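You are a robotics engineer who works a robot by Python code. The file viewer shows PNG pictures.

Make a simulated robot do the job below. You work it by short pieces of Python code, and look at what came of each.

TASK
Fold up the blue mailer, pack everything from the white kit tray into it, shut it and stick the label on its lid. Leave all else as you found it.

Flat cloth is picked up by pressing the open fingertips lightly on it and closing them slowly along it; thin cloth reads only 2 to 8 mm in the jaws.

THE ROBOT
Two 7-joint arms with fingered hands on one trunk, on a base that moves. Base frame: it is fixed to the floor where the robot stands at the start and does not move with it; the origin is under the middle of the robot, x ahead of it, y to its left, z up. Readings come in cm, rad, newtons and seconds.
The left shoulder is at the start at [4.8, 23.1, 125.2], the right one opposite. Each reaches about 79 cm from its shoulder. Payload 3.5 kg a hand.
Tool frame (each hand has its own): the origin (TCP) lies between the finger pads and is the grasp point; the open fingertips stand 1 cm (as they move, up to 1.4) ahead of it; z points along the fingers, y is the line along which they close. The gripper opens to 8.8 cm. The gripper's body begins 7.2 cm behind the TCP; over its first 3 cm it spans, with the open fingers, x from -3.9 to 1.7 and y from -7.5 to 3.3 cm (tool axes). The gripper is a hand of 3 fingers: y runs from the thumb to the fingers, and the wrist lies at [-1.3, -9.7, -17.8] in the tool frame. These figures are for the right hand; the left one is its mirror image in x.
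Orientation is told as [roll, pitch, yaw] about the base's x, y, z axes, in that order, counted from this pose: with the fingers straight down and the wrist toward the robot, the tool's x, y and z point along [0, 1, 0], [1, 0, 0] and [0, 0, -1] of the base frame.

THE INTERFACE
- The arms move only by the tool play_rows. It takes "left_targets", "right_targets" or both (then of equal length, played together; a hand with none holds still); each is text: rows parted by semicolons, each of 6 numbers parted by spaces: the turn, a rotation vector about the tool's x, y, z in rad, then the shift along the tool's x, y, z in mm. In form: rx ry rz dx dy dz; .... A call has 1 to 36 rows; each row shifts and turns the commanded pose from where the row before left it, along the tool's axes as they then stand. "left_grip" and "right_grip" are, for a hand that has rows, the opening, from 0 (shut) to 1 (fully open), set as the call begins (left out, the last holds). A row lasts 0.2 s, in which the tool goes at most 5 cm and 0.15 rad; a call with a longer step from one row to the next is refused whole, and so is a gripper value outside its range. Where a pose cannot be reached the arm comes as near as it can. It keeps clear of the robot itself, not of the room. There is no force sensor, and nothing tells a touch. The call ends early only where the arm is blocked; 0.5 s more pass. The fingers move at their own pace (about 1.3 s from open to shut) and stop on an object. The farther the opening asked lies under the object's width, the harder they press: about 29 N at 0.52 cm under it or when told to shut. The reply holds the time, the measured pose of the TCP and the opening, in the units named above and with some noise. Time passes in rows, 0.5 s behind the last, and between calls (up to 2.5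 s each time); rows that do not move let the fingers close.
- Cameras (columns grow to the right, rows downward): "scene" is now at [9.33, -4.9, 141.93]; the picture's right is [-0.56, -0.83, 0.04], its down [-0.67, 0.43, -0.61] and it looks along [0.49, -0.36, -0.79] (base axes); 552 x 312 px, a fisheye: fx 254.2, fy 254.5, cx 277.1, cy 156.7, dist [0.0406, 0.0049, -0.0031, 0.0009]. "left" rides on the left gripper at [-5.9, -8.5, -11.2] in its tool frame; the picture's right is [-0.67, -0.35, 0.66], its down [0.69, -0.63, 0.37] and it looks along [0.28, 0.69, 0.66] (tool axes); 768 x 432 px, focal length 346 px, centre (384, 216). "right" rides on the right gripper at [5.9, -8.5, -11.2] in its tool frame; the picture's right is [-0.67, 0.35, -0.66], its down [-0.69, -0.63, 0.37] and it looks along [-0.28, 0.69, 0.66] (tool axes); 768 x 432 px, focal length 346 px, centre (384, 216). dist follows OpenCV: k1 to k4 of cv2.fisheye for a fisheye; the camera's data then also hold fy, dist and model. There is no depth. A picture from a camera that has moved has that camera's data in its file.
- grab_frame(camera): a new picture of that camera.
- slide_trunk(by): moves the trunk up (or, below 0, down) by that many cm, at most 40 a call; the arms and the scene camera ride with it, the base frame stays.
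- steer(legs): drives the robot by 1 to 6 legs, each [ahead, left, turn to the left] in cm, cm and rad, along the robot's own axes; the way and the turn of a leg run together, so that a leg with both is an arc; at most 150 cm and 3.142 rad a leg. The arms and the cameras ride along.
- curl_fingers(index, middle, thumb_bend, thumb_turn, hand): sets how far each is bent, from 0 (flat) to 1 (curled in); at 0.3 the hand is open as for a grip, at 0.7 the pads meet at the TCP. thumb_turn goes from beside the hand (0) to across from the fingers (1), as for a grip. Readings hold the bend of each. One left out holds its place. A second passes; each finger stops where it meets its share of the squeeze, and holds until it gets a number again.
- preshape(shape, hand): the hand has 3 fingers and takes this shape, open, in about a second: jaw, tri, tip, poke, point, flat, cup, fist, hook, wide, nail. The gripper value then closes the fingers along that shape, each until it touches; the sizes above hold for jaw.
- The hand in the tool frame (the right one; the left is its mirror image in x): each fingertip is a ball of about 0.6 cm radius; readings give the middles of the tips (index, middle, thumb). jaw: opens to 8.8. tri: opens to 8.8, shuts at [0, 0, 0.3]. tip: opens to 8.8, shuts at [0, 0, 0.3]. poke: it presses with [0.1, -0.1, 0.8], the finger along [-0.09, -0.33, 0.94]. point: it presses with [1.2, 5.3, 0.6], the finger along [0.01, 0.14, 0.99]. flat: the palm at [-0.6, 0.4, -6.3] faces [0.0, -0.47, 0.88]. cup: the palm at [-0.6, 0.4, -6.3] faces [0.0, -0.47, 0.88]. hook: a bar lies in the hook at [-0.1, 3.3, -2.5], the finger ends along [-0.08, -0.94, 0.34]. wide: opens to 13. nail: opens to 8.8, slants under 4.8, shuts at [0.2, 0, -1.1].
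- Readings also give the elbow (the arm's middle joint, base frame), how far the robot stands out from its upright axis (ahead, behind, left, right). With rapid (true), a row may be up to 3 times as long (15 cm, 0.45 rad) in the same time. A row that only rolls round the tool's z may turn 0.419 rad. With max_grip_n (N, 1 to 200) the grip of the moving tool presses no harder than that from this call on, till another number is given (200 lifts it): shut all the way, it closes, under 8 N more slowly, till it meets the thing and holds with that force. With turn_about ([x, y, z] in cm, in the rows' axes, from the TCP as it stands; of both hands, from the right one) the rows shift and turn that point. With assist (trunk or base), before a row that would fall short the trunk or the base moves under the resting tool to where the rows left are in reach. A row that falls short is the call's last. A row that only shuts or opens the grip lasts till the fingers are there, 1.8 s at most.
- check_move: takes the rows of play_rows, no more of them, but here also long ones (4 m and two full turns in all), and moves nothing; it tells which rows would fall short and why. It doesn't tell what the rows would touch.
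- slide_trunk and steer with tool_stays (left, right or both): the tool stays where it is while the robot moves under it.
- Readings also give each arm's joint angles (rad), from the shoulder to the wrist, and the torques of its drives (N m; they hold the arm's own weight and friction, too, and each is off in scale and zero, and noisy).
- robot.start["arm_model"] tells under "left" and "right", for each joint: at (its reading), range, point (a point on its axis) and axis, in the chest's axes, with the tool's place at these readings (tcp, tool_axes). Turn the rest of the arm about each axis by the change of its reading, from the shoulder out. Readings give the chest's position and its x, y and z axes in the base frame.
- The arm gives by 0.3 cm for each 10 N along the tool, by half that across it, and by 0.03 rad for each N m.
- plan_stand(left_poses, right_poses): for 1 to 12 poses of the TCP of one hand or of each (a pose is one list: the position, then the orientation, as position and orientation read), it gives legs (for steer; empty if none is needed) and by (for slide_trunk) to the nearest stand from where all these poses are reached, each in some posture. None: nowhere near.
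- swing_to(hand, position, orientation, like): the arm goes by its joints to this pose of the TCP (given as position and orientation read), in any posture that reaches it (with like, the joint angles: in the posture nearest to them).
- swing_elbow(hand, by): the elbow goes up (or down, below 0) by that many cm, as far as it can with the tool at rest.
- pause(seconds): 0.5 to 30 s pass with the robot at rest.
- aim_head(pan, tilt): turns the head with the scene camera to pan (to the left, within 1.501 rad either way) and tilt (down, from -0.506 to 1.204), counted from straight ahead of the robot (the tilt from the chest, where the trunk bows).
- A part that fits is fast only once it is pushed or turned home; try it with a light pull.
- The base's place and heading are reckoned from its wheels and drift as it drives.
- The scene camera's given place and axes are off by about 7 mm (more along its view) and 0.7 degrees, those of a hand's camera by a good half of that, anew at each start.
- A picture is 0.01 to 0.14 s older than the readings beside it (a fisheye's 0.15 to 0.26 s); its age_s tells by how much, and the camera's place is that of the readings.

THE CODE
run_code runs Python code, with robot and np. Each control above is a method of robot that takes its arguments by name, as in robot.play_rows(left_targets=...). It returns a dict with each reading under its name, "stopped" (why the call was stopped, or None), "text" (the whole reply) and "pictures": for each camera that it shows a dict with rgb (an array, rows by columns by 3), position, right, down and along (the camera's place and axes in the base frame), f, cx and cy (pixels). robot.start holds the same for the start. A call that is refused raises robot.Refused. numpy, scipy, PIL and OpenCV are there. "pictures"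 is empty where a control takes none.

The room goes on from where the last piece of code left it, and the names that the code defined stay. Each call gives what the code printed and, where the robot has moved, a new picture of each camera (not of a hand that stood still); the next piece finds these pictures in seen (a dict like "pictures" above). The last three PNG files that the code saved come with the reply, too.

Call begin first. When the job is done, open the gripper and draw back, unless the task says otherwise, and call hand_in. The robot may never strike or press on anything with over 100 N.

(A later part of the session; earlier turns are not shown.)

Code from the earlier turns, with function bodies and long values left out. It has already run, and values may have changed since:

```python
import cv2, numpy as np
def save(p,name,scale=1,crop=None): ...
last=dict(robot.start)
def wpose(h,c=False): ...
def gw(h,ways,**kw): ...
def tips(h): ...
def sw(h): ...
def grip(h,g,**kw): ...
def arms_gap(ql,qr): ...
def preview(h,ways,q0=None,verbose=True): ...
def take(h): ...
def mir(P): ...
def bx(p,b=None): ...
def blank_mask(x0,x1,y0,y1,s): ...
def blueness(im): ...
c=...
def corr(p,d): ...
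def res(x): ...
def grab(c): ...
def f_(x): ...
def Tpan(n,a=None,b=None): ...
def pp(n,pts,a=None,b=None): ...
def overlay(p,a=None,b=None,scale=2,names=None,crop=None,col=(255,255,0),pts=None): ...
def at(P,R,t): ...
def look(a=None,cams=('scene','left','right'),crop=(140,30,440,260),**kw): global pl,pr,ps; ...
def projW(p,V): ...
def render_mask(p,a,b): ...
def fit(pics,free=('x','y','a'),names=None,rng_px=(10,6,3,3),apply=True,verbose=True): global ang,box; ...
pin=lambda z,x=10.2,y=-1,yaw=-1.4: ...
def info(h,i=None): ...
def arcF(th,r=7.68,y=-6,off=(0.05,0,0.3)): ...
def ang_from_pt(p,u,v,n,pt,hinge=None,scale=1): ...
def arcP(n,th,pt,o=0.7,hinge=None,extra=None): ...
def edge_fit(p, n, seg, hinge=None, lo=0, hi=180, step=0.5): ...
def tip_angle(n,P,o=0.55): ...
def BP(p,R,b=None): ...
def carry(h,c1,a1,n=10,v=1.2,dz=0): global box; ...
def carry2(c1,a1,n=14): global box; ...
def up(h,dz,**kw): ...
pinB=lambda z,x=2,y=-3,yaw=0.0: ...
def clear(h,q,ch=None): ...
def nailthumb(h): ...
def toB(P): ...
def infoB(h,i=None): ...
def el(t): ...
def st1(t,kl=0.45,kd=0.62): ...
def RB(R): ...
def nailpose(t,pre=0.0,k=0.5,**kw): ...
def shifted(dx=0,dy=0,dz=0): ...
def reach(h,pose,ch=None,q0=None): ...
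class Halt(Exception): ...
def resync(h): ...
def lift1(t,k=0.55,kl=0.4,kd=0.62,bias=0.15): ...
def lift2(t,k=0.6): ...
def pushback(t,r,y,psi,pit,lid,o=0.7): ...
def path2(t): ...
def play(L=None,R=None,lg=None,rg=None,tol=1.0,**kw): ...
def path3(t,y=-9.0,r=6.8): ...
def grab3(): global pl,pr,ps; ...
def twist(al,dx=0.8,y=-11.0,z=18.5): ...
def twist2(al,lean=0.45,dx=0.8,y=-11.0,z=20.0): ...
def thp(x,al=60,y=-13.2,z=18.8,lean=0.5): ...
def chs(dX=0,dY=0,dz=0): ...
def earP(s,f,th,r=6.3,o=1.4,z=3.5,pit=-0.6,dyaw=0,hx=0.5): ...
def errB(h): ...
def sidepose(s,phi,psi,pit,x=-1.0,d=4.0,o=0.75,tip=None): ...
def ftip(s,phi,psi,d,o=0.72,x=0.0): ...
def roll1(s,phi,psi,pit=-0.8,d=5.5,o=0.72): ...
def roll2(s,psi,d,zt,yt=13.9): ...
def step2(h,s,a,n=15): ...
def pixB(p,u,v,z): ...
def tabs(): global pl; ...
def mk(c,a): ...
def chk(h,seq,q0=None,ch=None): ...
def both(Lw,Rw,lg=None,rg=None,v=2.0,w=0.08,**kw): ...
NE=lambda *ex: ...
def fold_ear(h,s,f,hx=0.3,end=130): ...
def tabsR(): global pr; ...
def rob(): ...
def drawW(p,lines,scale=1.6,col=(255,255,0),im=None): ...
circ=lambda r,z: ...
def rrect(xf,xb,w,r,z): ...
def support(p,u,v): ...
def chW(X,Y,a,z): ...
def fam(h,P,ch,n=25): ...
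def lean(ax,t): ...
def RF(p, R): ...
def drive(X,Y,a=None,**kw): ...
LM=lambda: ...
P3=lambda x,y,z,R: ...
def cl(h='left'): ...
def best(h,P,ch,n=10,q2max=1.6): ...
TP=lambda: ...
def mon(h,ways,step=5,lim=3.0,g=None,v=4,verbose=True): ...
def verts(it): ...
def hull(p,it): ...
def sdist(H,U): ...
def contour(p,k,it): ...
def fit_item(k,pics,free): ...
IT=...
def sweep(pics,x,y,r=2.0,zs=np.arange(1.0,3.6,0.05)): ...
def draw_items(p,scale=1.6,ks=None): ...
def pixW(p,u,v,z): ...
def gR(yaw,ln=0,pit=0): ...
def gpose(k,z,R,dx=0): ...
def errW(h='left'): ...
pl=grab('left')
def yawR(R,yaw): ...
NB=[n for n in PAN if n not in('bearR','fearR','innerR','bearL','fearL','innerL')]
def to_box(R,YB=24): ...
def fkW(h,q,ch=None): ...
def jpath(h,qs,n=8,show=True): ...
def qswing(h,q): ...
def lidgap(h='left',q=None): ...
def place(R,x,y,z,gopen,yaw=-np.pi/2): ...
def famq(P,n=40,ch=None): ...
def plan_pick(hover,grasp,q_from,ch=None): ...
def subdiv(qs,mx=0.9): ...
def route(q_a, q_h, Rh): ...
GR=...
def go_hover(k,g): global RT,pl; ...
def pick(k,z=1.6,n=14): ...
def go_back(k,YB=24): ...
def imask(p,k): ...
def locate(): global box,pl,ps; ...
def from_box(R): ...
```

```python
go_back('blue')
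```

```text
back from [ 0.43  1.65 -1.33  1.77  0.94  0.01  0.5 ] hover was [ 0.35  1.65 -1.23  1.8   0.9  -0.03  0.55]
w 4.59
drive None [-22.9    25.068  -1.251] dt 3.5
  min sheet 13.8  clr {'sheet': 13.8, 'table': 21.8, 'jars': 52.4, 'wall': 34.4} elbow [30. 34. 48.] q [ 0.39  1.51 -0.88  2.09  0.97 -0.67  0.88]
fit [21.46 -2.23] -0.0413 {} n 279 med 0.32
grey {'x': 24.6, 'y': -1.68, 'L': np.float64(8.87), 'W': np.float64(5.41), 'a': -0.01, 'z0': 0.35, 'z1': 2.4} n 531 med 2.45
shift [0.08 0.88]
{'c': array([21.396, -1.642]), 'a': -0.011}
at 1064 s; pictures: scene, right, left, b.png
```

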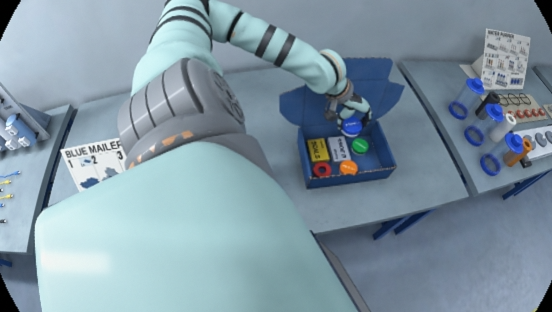

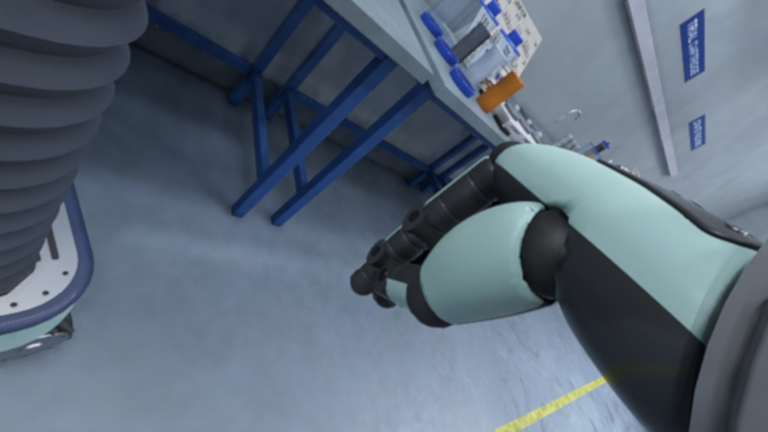

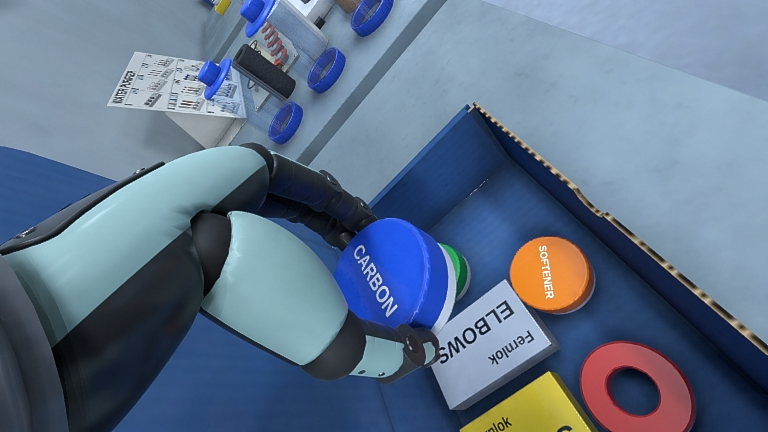

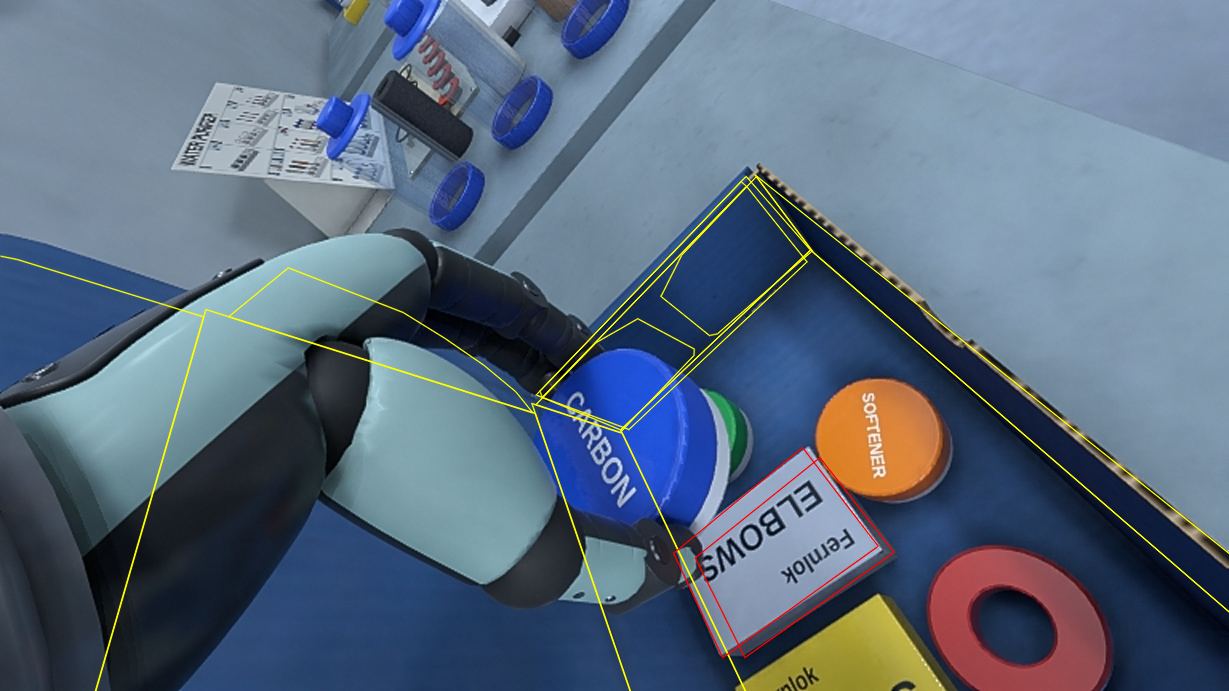

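```python
box=mk(np.array([21.42,-1.9]),-0.035)
place(GR['blue'],-3.7,-6.8,1.6,0.63)
```

```text
min sheet 8.9  clr {'sheet': 8.9, 'table': 16.0, 'jars': 44.1, 'wall': 36.7} elbow [28. 26. 39.] q [ 0.52  1.14 -0.96  1.82  0.92 -0.8   0.85]
lid gap 5.2
lid gap 5.3 [0.08 0.14 0.  ]
1.6 [0.11 0.02 0.16]; left W [17.5  -8.62  3.53] rpy [ 0.004  0.005 -1.607] err [ 0.02 -0.05  1.13] ang 0.007 w 4.54 bend [0.49, 0.49, 0.51, 1.0] q [ 0.48  0.97 -1.01  1.57  0.81 -0.64  0.74]
Traceback (most recent call last):
  File "code159", line 12, in place
    gw('left',[BP([x,y,z+dz],Rp)],v=0.6); e=errB('left'); print(dz,e.round(2),end='; ')
    ~~^^^^^^^^^^^^^^^^^^^^^^^^^^^^^^^^^^
  File "code15", line 12, in gw
    return go(h,[PW(*a) for a in ways],**kw)
  File "code6", line 60, in go
    return play(L=P,lg=g,**kw) if h=='left' else play(R=P,rg=g,**kw)
           ~~~~^^^^^^^^^^^^^^^
  File "code76", line 27, in play
    if e>tol or ea>0.09*tol: sw(h); raise Halt('%s off by %.2f cm %.3f rad'%(h,e,ea))
                                    ^^^^^^^^^^^^^^^^^^^^^^^^^^^^^^^^^^^^^^^^^^^^^^^^^
Halt: left off by 1.13 cm 0.007 rad
at 1069 s; pictures: scene, left
```

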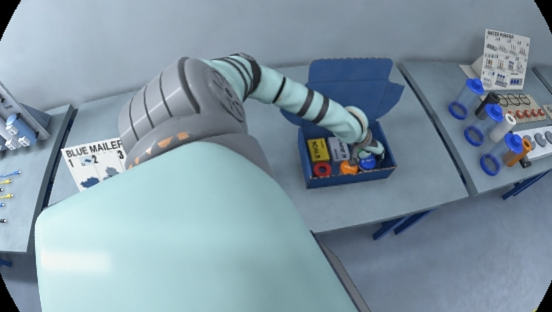

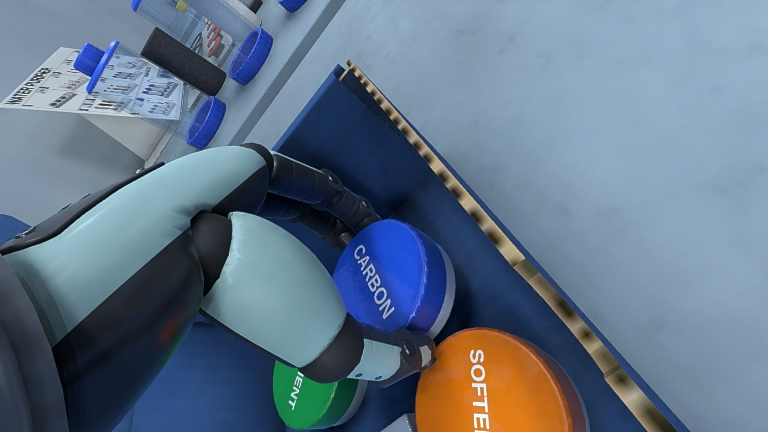

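```python
resync('left')
gw('left',[BP([-3.7,-6.8,6.0],yawR(GR['blue'],-np.pi/2))],v=1)
pl=grab('left'); print(last['left_gripper_width'])
c=bx([-4.2,0,0]); IT['orange'].update(x=c[0],y=c[1],z0=1.2,z1=2.45)
fit_item('orange',[pl],('x','y'))
print('orange in box',toB(np.array([IT['orange']['x'],IT['orange']['y'],0])).round(2))
save(draw_items(pl,1.6,['orange']),'a.png')
save(overlay(pl,scale=1.6),'b.png')
print(np.round([toB(t) for t in tips('left')],2))
```

```text
left W [17.65 -8.54  5.  ] rpy [-0.007 -0.011 -1.607] err [ 0.16  0.03 -1.  ] ang 0.013 w 4.53 bend [0.49, 0.49, 0.51, 1.0] q [ 0.47  1.01 -0.98  1.63  0.82 -0.66  0.76]
Traceback (most recent call last):
  File "code184", line 2, in <module>
    gw('left',[BP([-3.7,-6.8,6.0],yawR(GR['blue'],-np.pi/2))],v=1)
    ~~^^^^^^^^^^^^^^^^^^^^^^^^^^^^^^^^^^^^^^^^^^^^^^^^^^^^^^^^^^^^
  File "code15", line 12, in gw
    return go(h,[PW(*a) for a in ways],**kw)
  File "code6", line 60, in go
    return play(L=P,lg=g,**kw) if h=='left' else play(R=P,rg=g,**kw)
           ~~~~^^^^^^^^^^^^^^^
  File "code76", line 27, in play
    if e>tol or ea>0.09*tol: sw(h); raise Halt('%s off by %.2f cm %.3f rad'%(h,e,ea))
                                    ^^^^^^^^^^^^^^^^^^^^^^^^^^^^^^^^^^^^^^^^^^^^^^^^^
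Halt: left off by 1.01 cm 0.013 rad
at 1072 s; pictures: scene, left
```

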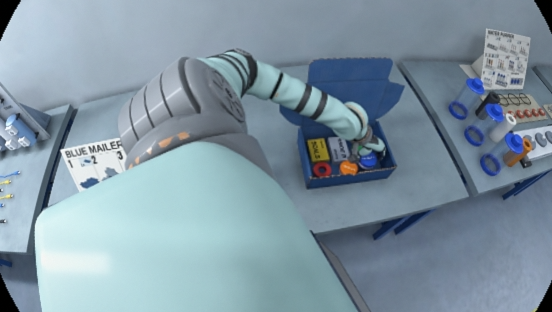

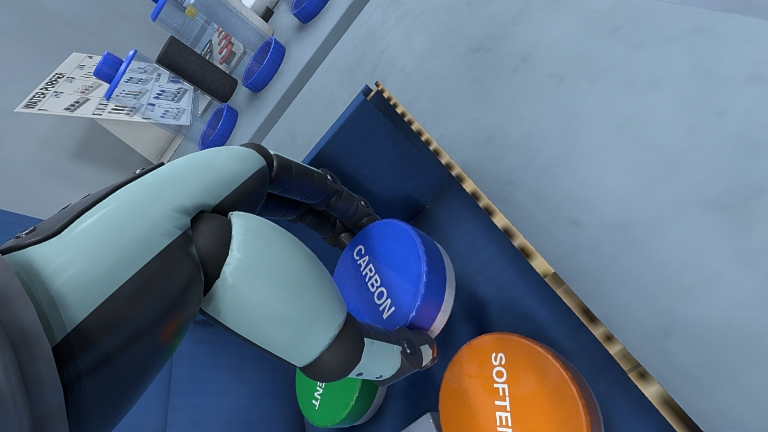

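```python
resync('left')
pl=grab('left'); print(last['left_gripper_width'])
c=bx([-4.2,0,0]); IT['orange'].update(x=c[0],y=c[1],z0=1.2,z1=2.45)
fit_item('orange',[pl],('x','y'))
print('orange in box',toB(np.array([IT['orange']['x'],IT['orange']['y'],0])).round(2))
save(draw_items(pl,1.6,['orange']),'a.png')
save(overlay(pl,scale=1.6),'b.png')
print(tips('left'))
```

```text
4.53
orange {'x': 17.25, 'y': -2.8, 'r': 2.62, 'z0': 1.2, 'z1': 2.45} n 267 med 1.07
orange in box [-4.13 -1.05  0.  ]
[[ 17.044 -11.531   4.628]
 [ 18.488 -11.424   4.573]
 [ 17.777  -5.432   4.766]]
at 1073 s; pictures: scene, a.png, b.png
```

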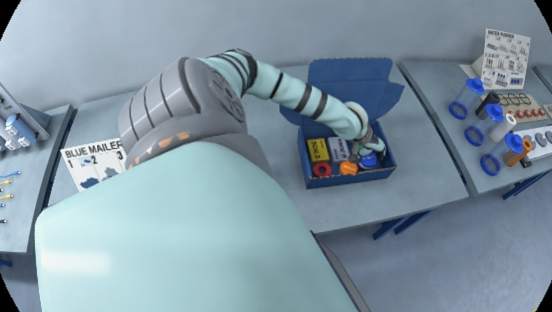

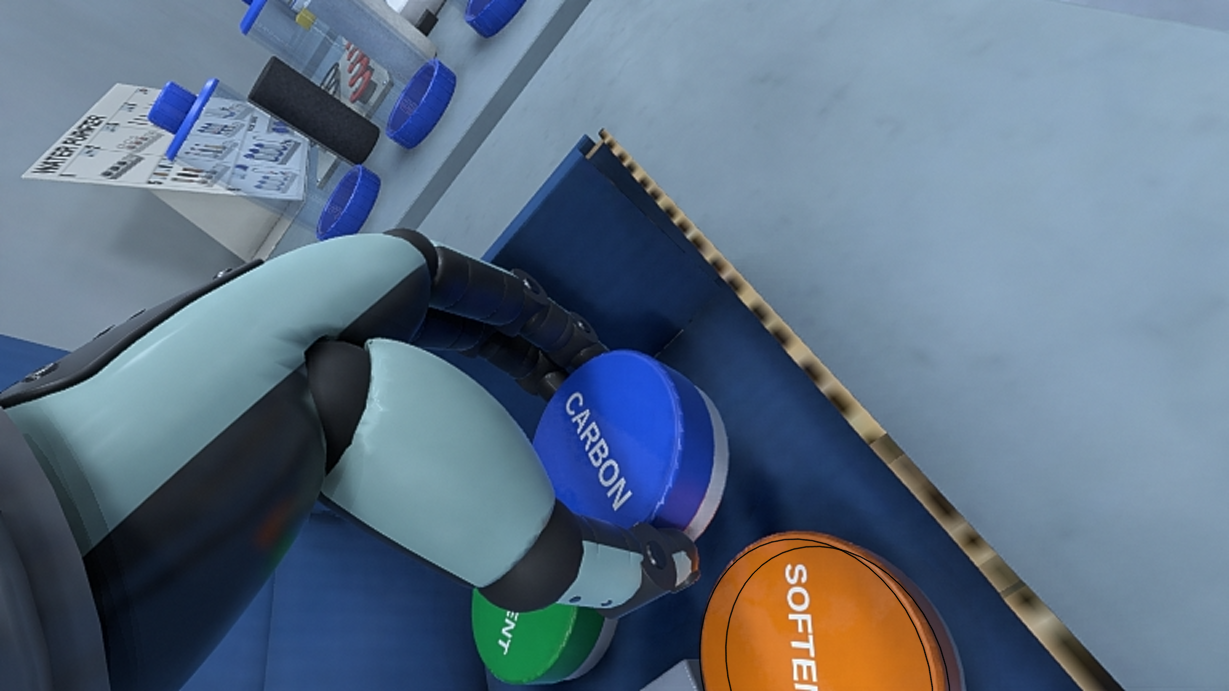

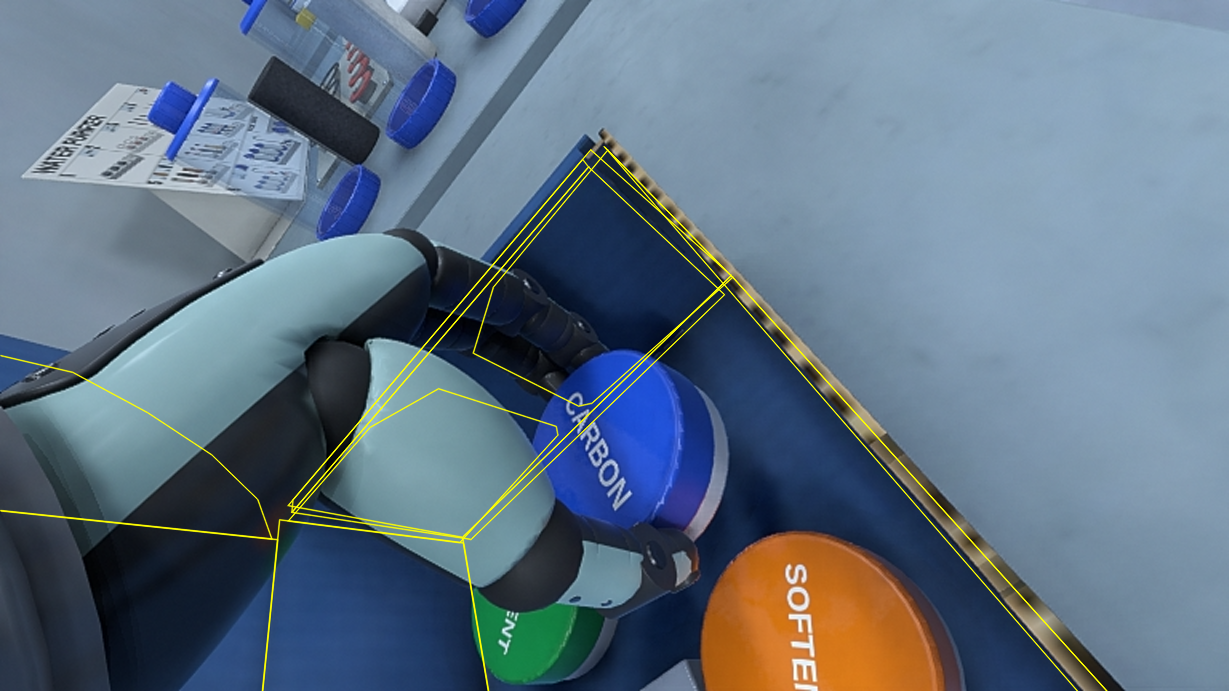

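```python
Rp=yawR(GR['blue'],-np.pi/2-0.35)
print(reach('left',[BP([-3.4,-7.5,5],Rp),BP([-3.4,-7.5,1.6],Rp)]) if False else '')
mon('left',[BP([-3.4,-7.5,5],Rp)],step=3,v=1.5); print('lid gap',lidgap())
for z in (3.8,3.3,2.8,2.3,1.9,1.6):
    gw('left',[BP([-3.4,-7.5,z],Rp)],v=0.6); e=errB('left'); print(z,e.round(2),end='; ')
    if e[2]>0.33: print('touch'); break
save(overlay(grab('left'),scale=1.6),'b.png')
```

```text
min sheet 10.0  clr {'sheet': 12.0, 'table': 9.9, 'jars': 43.3, 'wall': 37.2} elbow [28. 22. 41.] q [ 0.78  1.08 -1.4   1.5   1.41 -0.34 -0.01]
lid gap 2.5
3.8 [-0.08  0.12  0.  ]; 3.3 [ 0.03 -0.01  0.  ]; 2.8 [ 0.12  0.12 -0.08]; 2.3 [ 0.01 -0.03 -0.04]; 1.9 [-0.11  0.13  0.06]; 1.6 [-0.04  0.02 -0.01];
at 1078 s; pictures: scene, left, b.png
```

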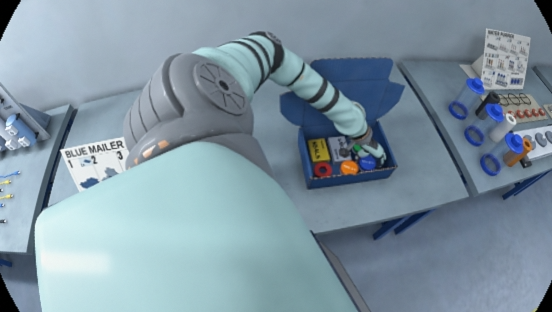

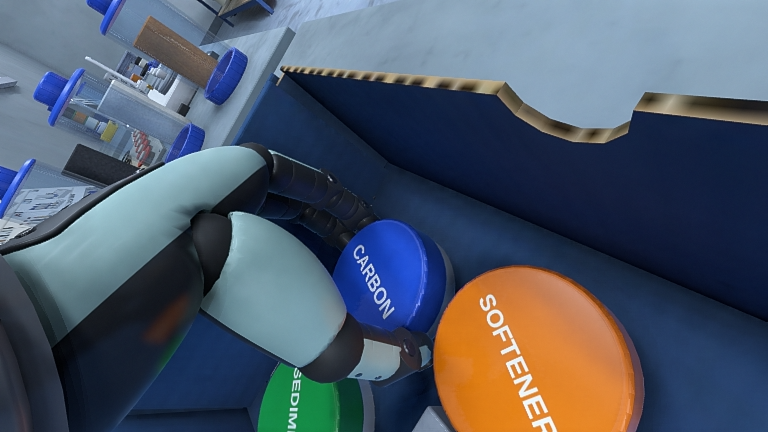

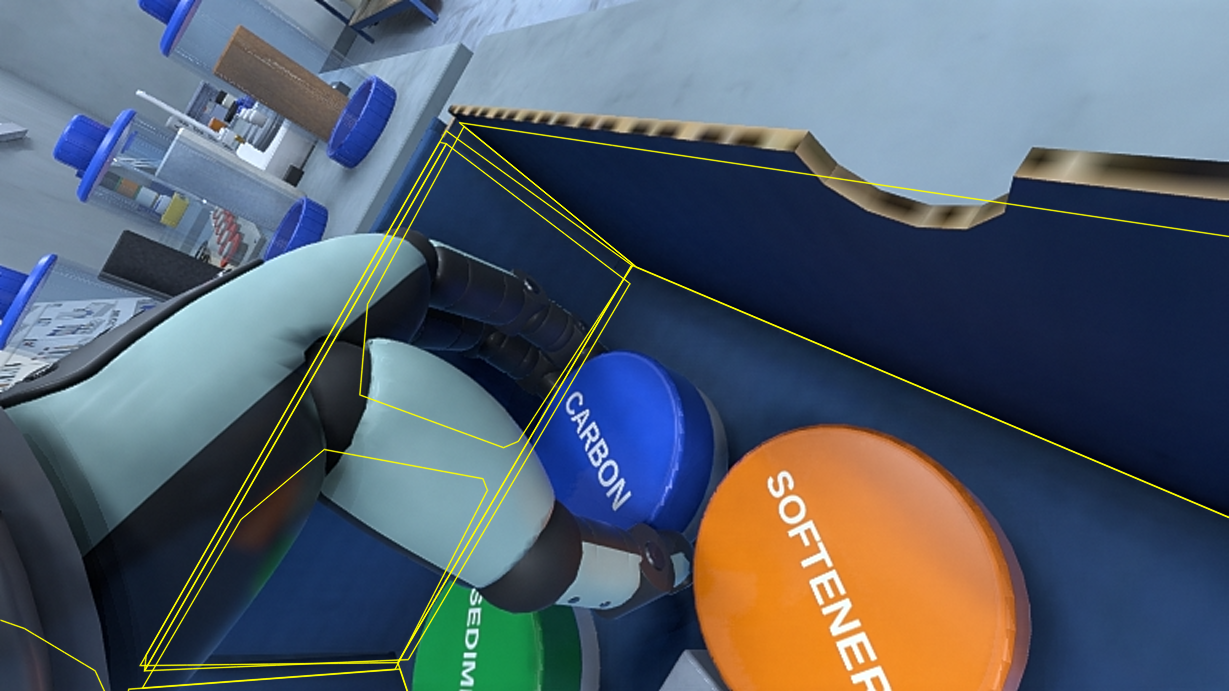

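```python
grip('left',0.62); print(last['left_gripper_width'])
up('left',3,v=1)
Rq=yawR(GR['blue'],-np.pi/2)
mon('left',[BP([-3.4,-7,11],Rq),BP([-1,3,17],Rq)],step=8,v=3)
save(overlay(grab('left'),scale=1.6),'b.png')
```

```text
5.45
  min sheet 10.3  clr {'sheet': 14.2, 'table': 21.9, 'jars': 53.9, 'wall': 34.4} elbow [30. 34. 49.] q [ 0.42  1.58 -0.98  2.14  0.88 -0.6   0.94]
at 1084 s; pictures: scene, left, b.png
```

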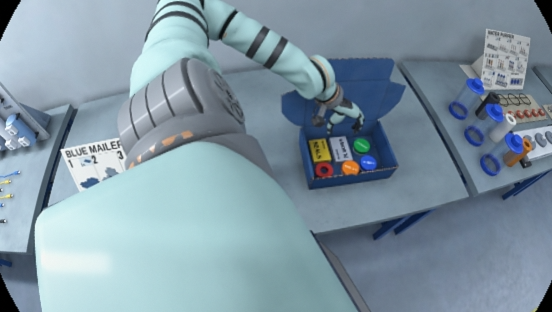

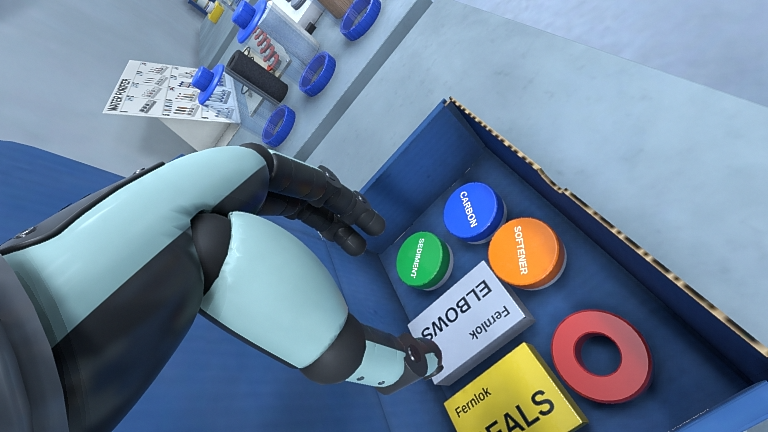

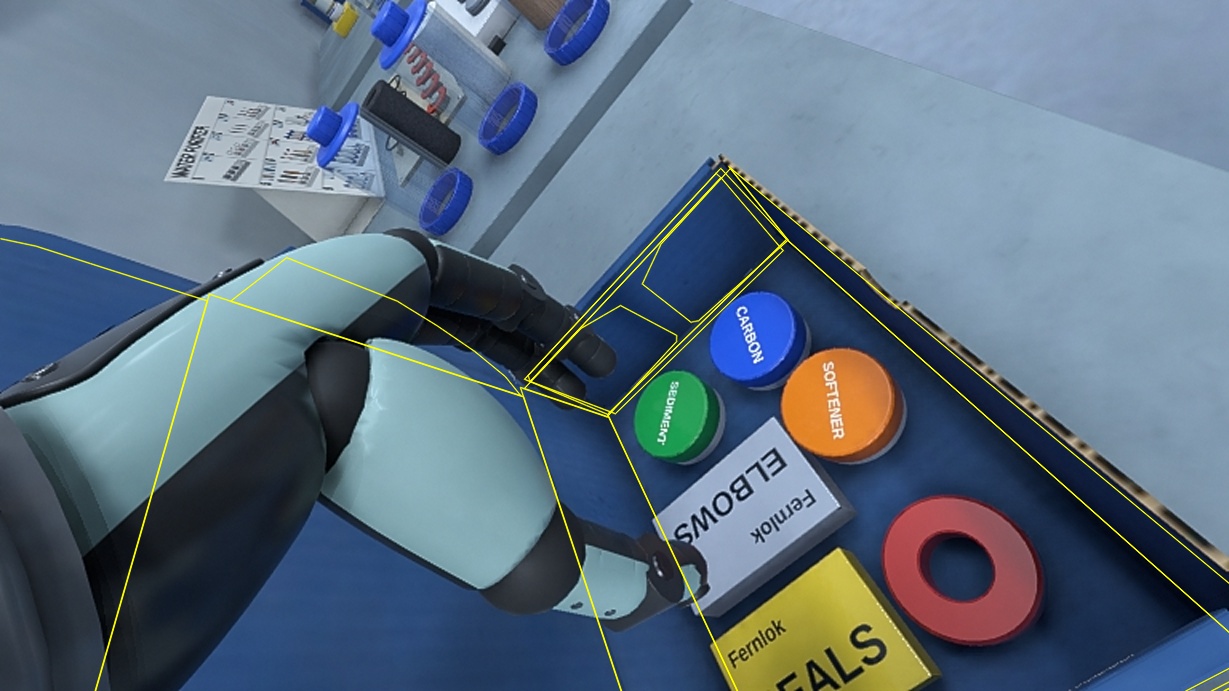

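```python
IT['teal']['x']+=0.5
GR['teal']=gR(IT['teal']['a']-np.pi/2,0.08)
from_box(GR['blue'])
go_hover('teal',0.66)
print(IT['teal'])
```

```text
min sheet 18.8  clr {'sheet': 19.7, 'table': 41.1, 'jars': 46.2, 'wall': 34.9} elbow [30. 23. 53.] q [ 1.11  1.38 -0.96  1.95  1.52 -1.42  1.2 ]
drive None [-22.061  70.207  -1.259] dt 2.9
hover q [ 0.06  1.78 -1.14  1.91 -0.14 -0.51  2.29] grasp q [ 0.05  1.5  -1.15  1.65 -0.25 -0.5   2.28] margin 0.6 sheet 6.3
{'sheet': 6.3, 'table': 14.8, 'jars': 87.7, 'wall': 27.3, 'tcp_sheet': 8.2}
  min sheet 6.4  clr {'sheet': 6.4, 'table': 13.8, 'jars': 116.2, 'wall': 29.9} elbow [30. 84. 53.] q [ 0.11  1.76 -1.21  1.88 -0.18 -0.51  2.33]
teal {'x': 38.04, 'y': 63.8, 'L': 9.85, 'W': 3.87, 'a': 0.63, 'z0': 0.97, 'z1': 2.51} n 441 med 0.34
shift -0.25 0.15
{'x': 38.039799702163364, 'y': 63.801679939852825, 'L': 9.846701906395275, 'W': 3.865571894427704, 'a': 0.6255010726749856, 'z0': 0.9746835163609775, 'z1': 2.505586981207668}
at 1096 s; pictures: scene, right, left, b.png
```

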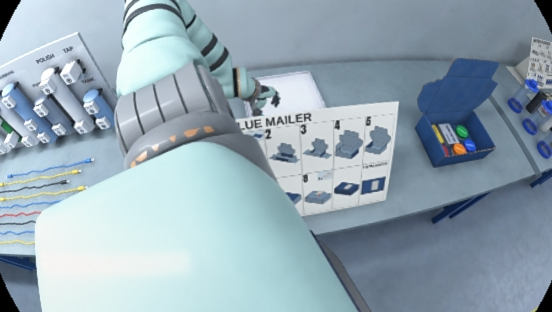

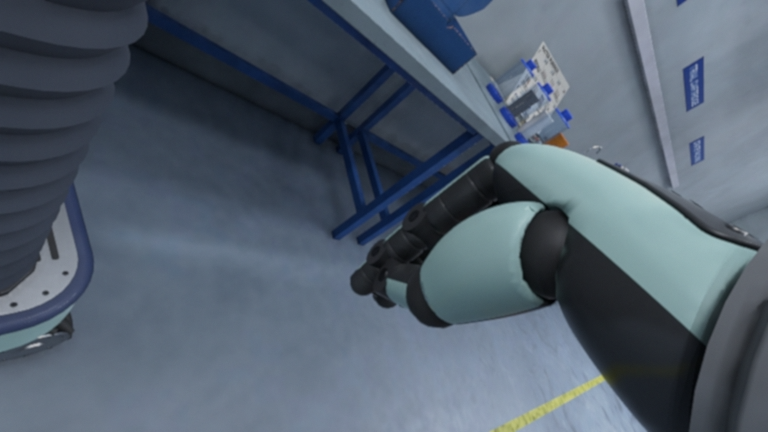

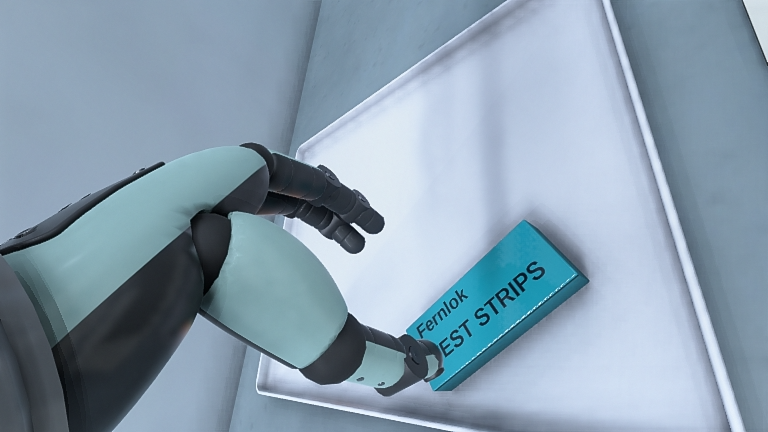

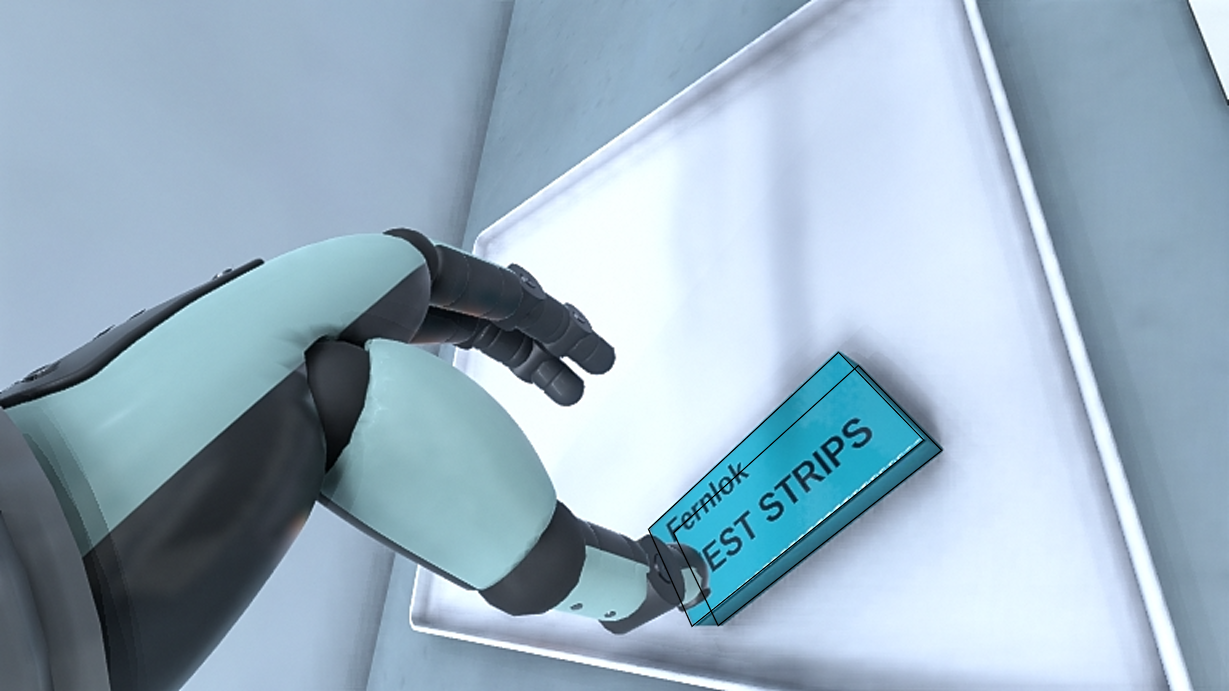

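```python
pick('teal',z=1.75)
assert last['left_gripper_width']>2.8
```

```text
min sheet 6.4  clr {'sheet': 6.4, 'table': 8.6, 'jars': 116.2, 'wall': 30.2} elbow [30. 83. 48.] q [ 0.08  1.59 -1.2   1.75 -0.24 -0.52  2.33]
2.9 [ 0.01 -0.11 -0.12]; 2.2 [-0.11 -0.05 -0.04]; 1.75 [-0.03  0.    0.04]; w 3.59 [-0.06  0.03  0.04] z 1.79
  min sheet 6.2  clr {'sheet': 6.2, 'table': 14.7, 'jars': 116.1, 'wall': 30.2} elbow [30. 84. 54.] q [ 0.06  1.79 -1.15  1.92 -0.16 -0.51  2.32]
w 3.26
at 1103 s; pictures: scene, left, c.png
```

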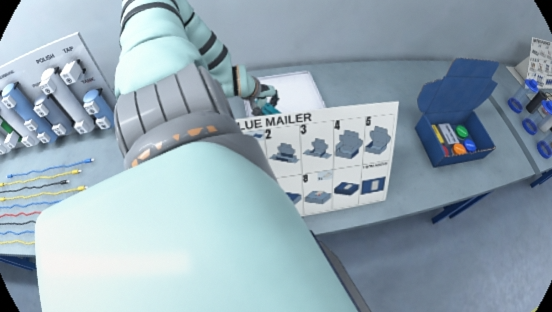

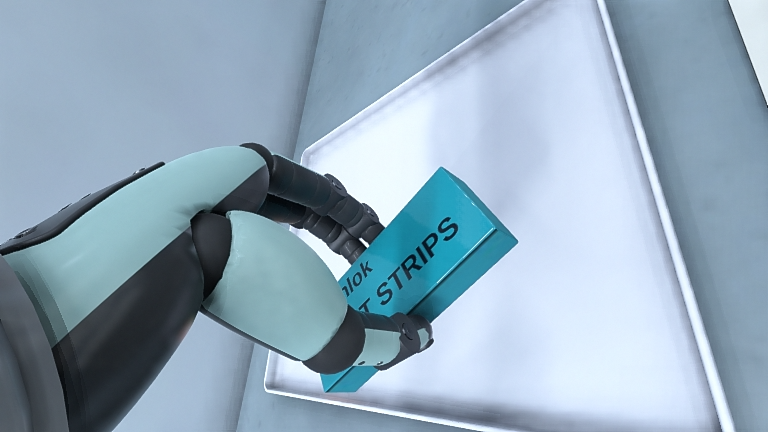

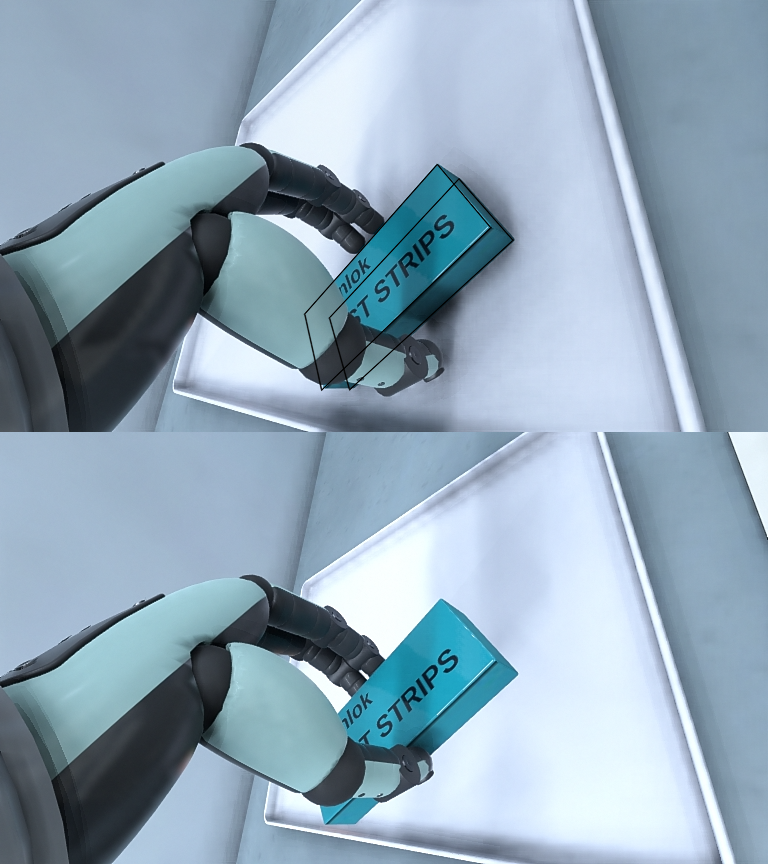

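```python
k='teal'; R=GR[k]; qc=np.array(last['left_joint angles'])
path=subdiv([qc]+RT[-2::-1]); m=jpath('left',[qc]+path,show=False); print(m); assert m['sheet']>3.5 and m['tcp_sheet']>6,m
ims=[]
for q in path:
    qswing('left',q); ims.append(grab('left')['rgb']); print(wpose('left')[0].round(1))
save(np.vstack(ims[:3]),'a.png')
print('w',last['left_gripper_width'])
```

```text
{'sheet': 6.2, 'table': 14.7, 'jars': 87.7, 'wall': 27.2, 'tcp_sheet': 8.2}
[41.9 54.8 19.7]
[38.1 48.3 30.9]
[22.4 32.1 36.2]
w 3.25
at 1108 s; pictures: scene, left, a.png
```

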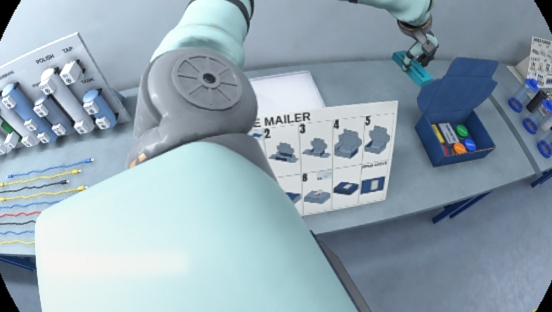

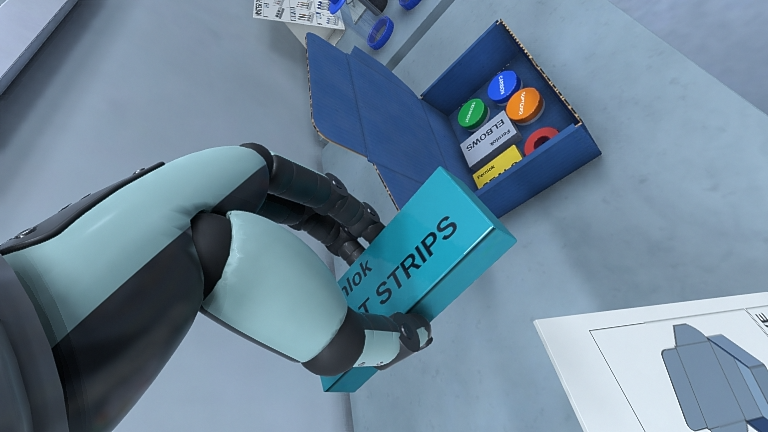

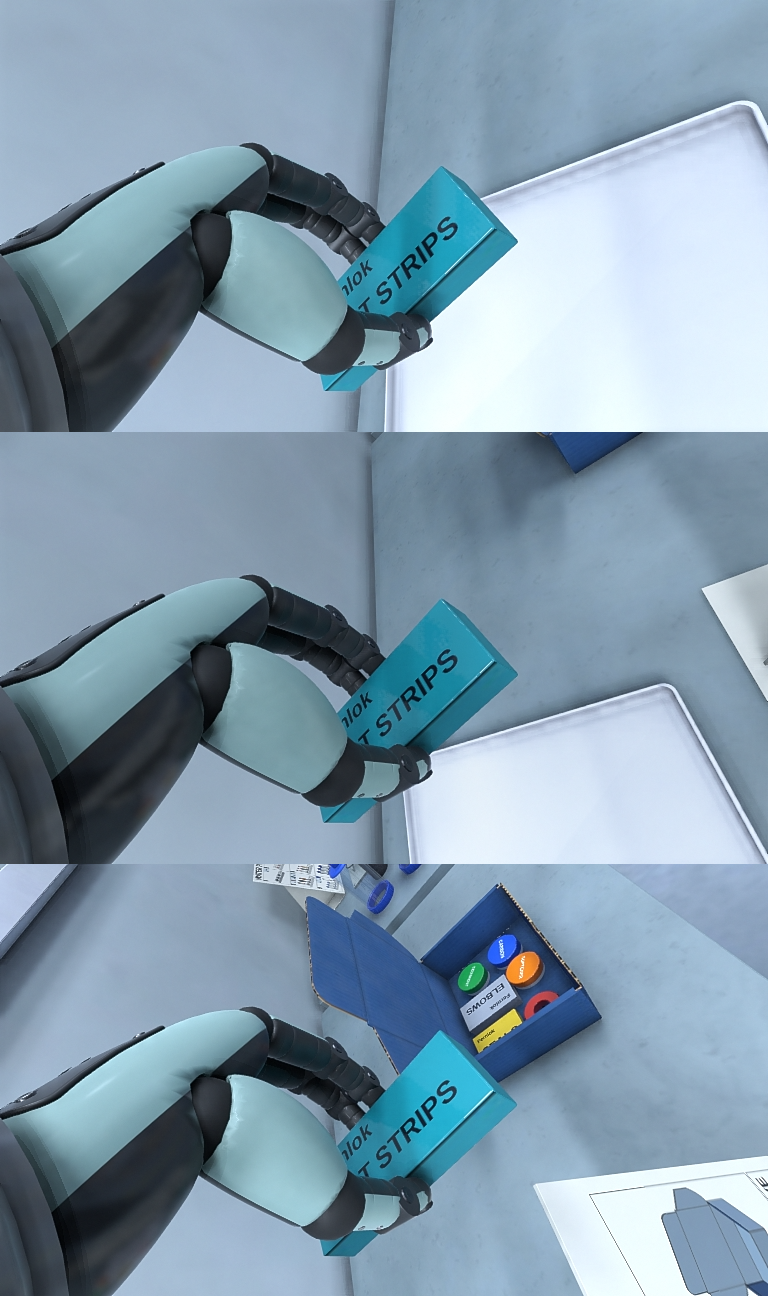

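```python
drive(-22.5,24,-1.25)
mon('left',[BP([-1.5,-4,30],yawR(R,-1.45)),BP([-1,2,17],yawR(R,-np.pi/2))],step=12)
ps,pl=grab('scene'),grab('left')
fit([ps],free=('x','y','a'),names=NB,apply=False)
IT['orange'].update(z0=1.2,z1=2.45)
c=bx([3.2,0,0]); IT['grey'].update(x=c[0],y=c[1],a=box['a'],z0=0.35,z1=2.4)
V=verts(IT['grey']); im=overlay(pl,scale=1.6); save(drawW(pl,[np.vstack([V[4:],V[4:5]]),np.vstack([V[:4],V[:1]])],im=im,col=(255,0,0)),'b.png')
```

```text
drive None [-23.088  22.929  -1.26 ] dt 3.7
  min sheet 15.4  clr {'sheet': 15.4, 'table': 22.0, 'jars': 53.0, 'wall': 34.1} elbow [31. 32. 51.] q [ 0.43  1.64 -1.03  2.26  0.69 -0.69  1.16]
fit [21.29 -2.82] -0.031 {} n 283 med 0.3
at 1114 s; pictures: scene, right, left, b.png
```

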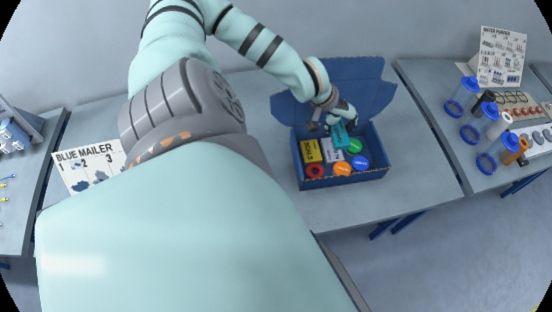

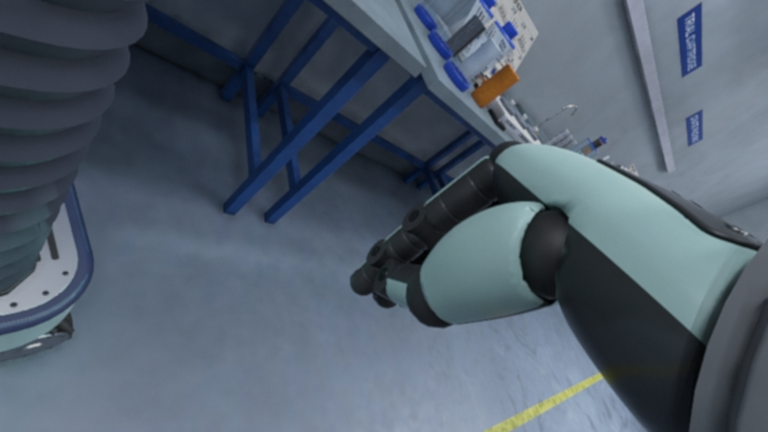

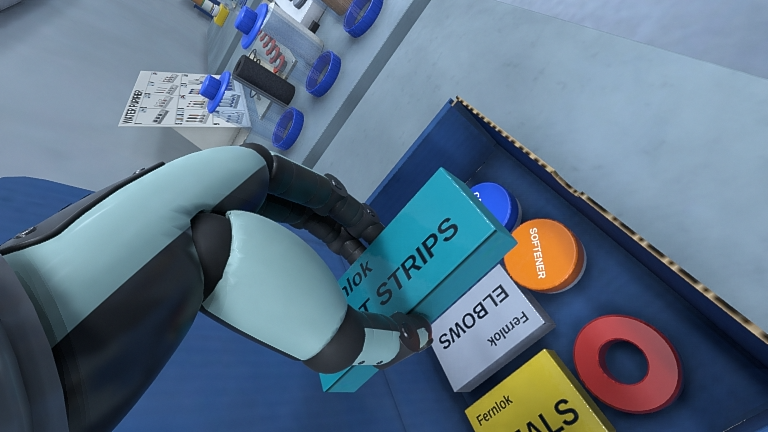

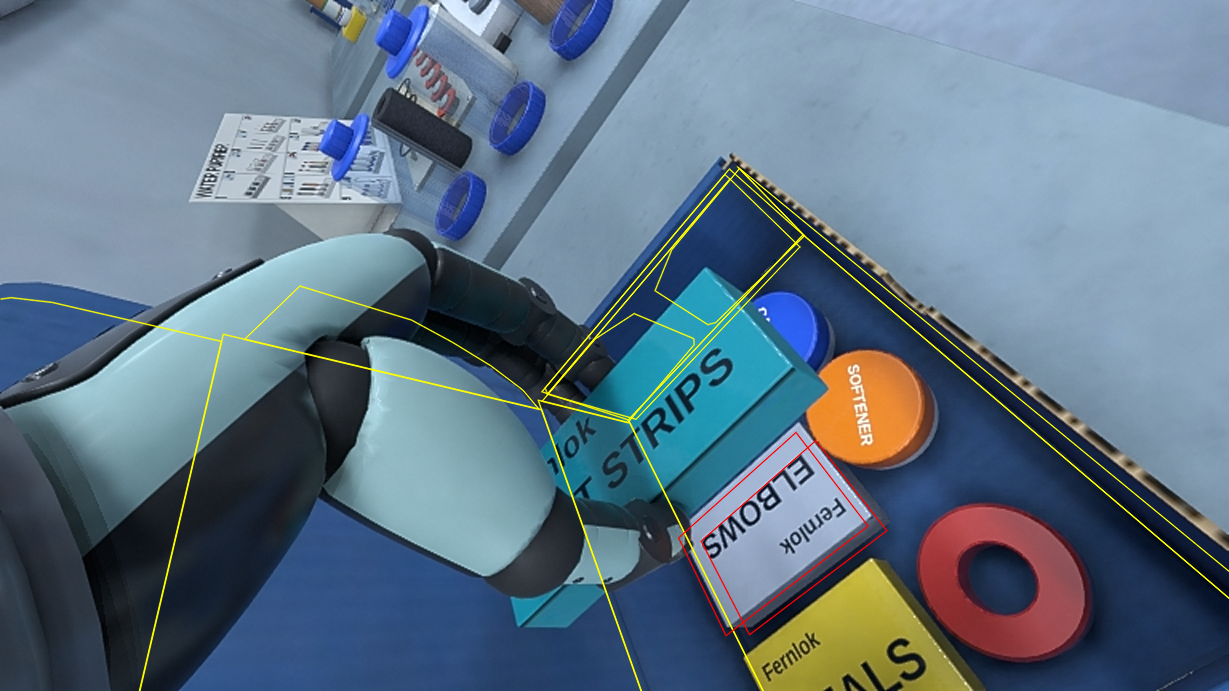

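```python
box=mk(np.array([21.25,-2.45]),-0.033)
Rp=yawR(GR['teal'],-np.pi/2)
mon('left',[BP([1.6,0.2,11],Rp)],step=12,v=3); print('lid gap',lidgap())
gw('left',[BP([1.8,0.2,5.5],Rp)],v=2)
for z in (4.8,4.3,3.9,3.65,3.45):
    gw('left',[BP([1.8,0.2,z],Rp)],v=0.6); e=errB('left'); print(z,e.round(2),end='; ')
    if e[2]>0.25: print('touch'); break
save(grab('left')['rgb'],'c.png')
```

```text
min sheet 13.3  clr {'sheet': 13.3, 'table': 16.0, 'jars': 50.4, 'wall': 34.3} elbow [31. 30. 45.] q [ 0.43  1.46 -1.08  2.    0.64 -0.59  1.04]
lid gap 3.4
4.8 [-0.08  0.19  0.26]; touch
at 1117 s; pictures: scene, left, c.png
```

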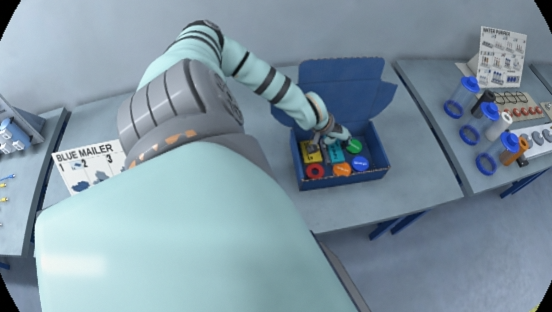

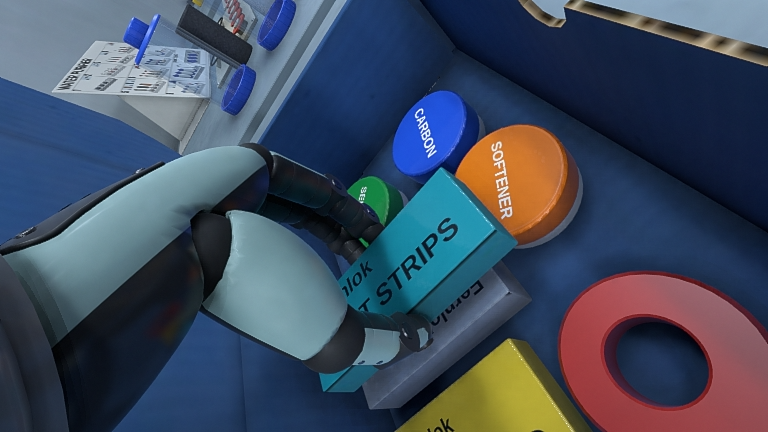

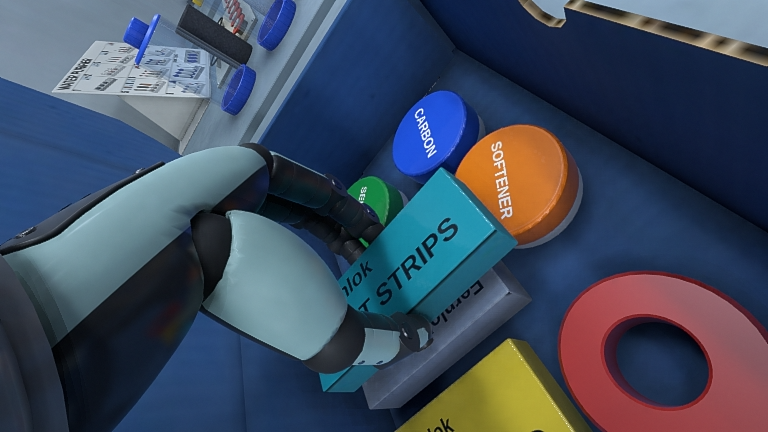

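```python
for z in (4.3,3.9,3.65,3.45):
    gw('left',[BP([1.8,0.2,z],Rp)],v=0.6); e=errB('left'); print(z,e.round(2),end='; ')
    if e[2]>0.38: print('touch'); break
A=grab('left')['rgb']
grip('left',0.58); print('open',last['left_gripper_width'])
up('left',3,v=1)
mon('left',[BP([1,0.2,11],Rp),BP([-1,3,17],Rp)],step=12,v=3)
save(np.vstack([A,grab('left')['rgb']]),'c.png')
```

```text
4.3 [0.03 0.09 0.22]; 3.9 [0.06 0.14 0.28]; 3.65 [-0.06  0.14  0.16]; 3.45 [-0.03  0.12  0.31]; open 5.04
  min sheet 14.4  clr {'sheet': 15.1, 'table': 22.0, 'jars': 53.7, 'wall': 34.3} elbow [31. 32. 51.] q [ 0.39  1.65 -1.    2.26  0.66 -0.67  1.17]
at 1124 s; pictures: scene, left, c.png
```

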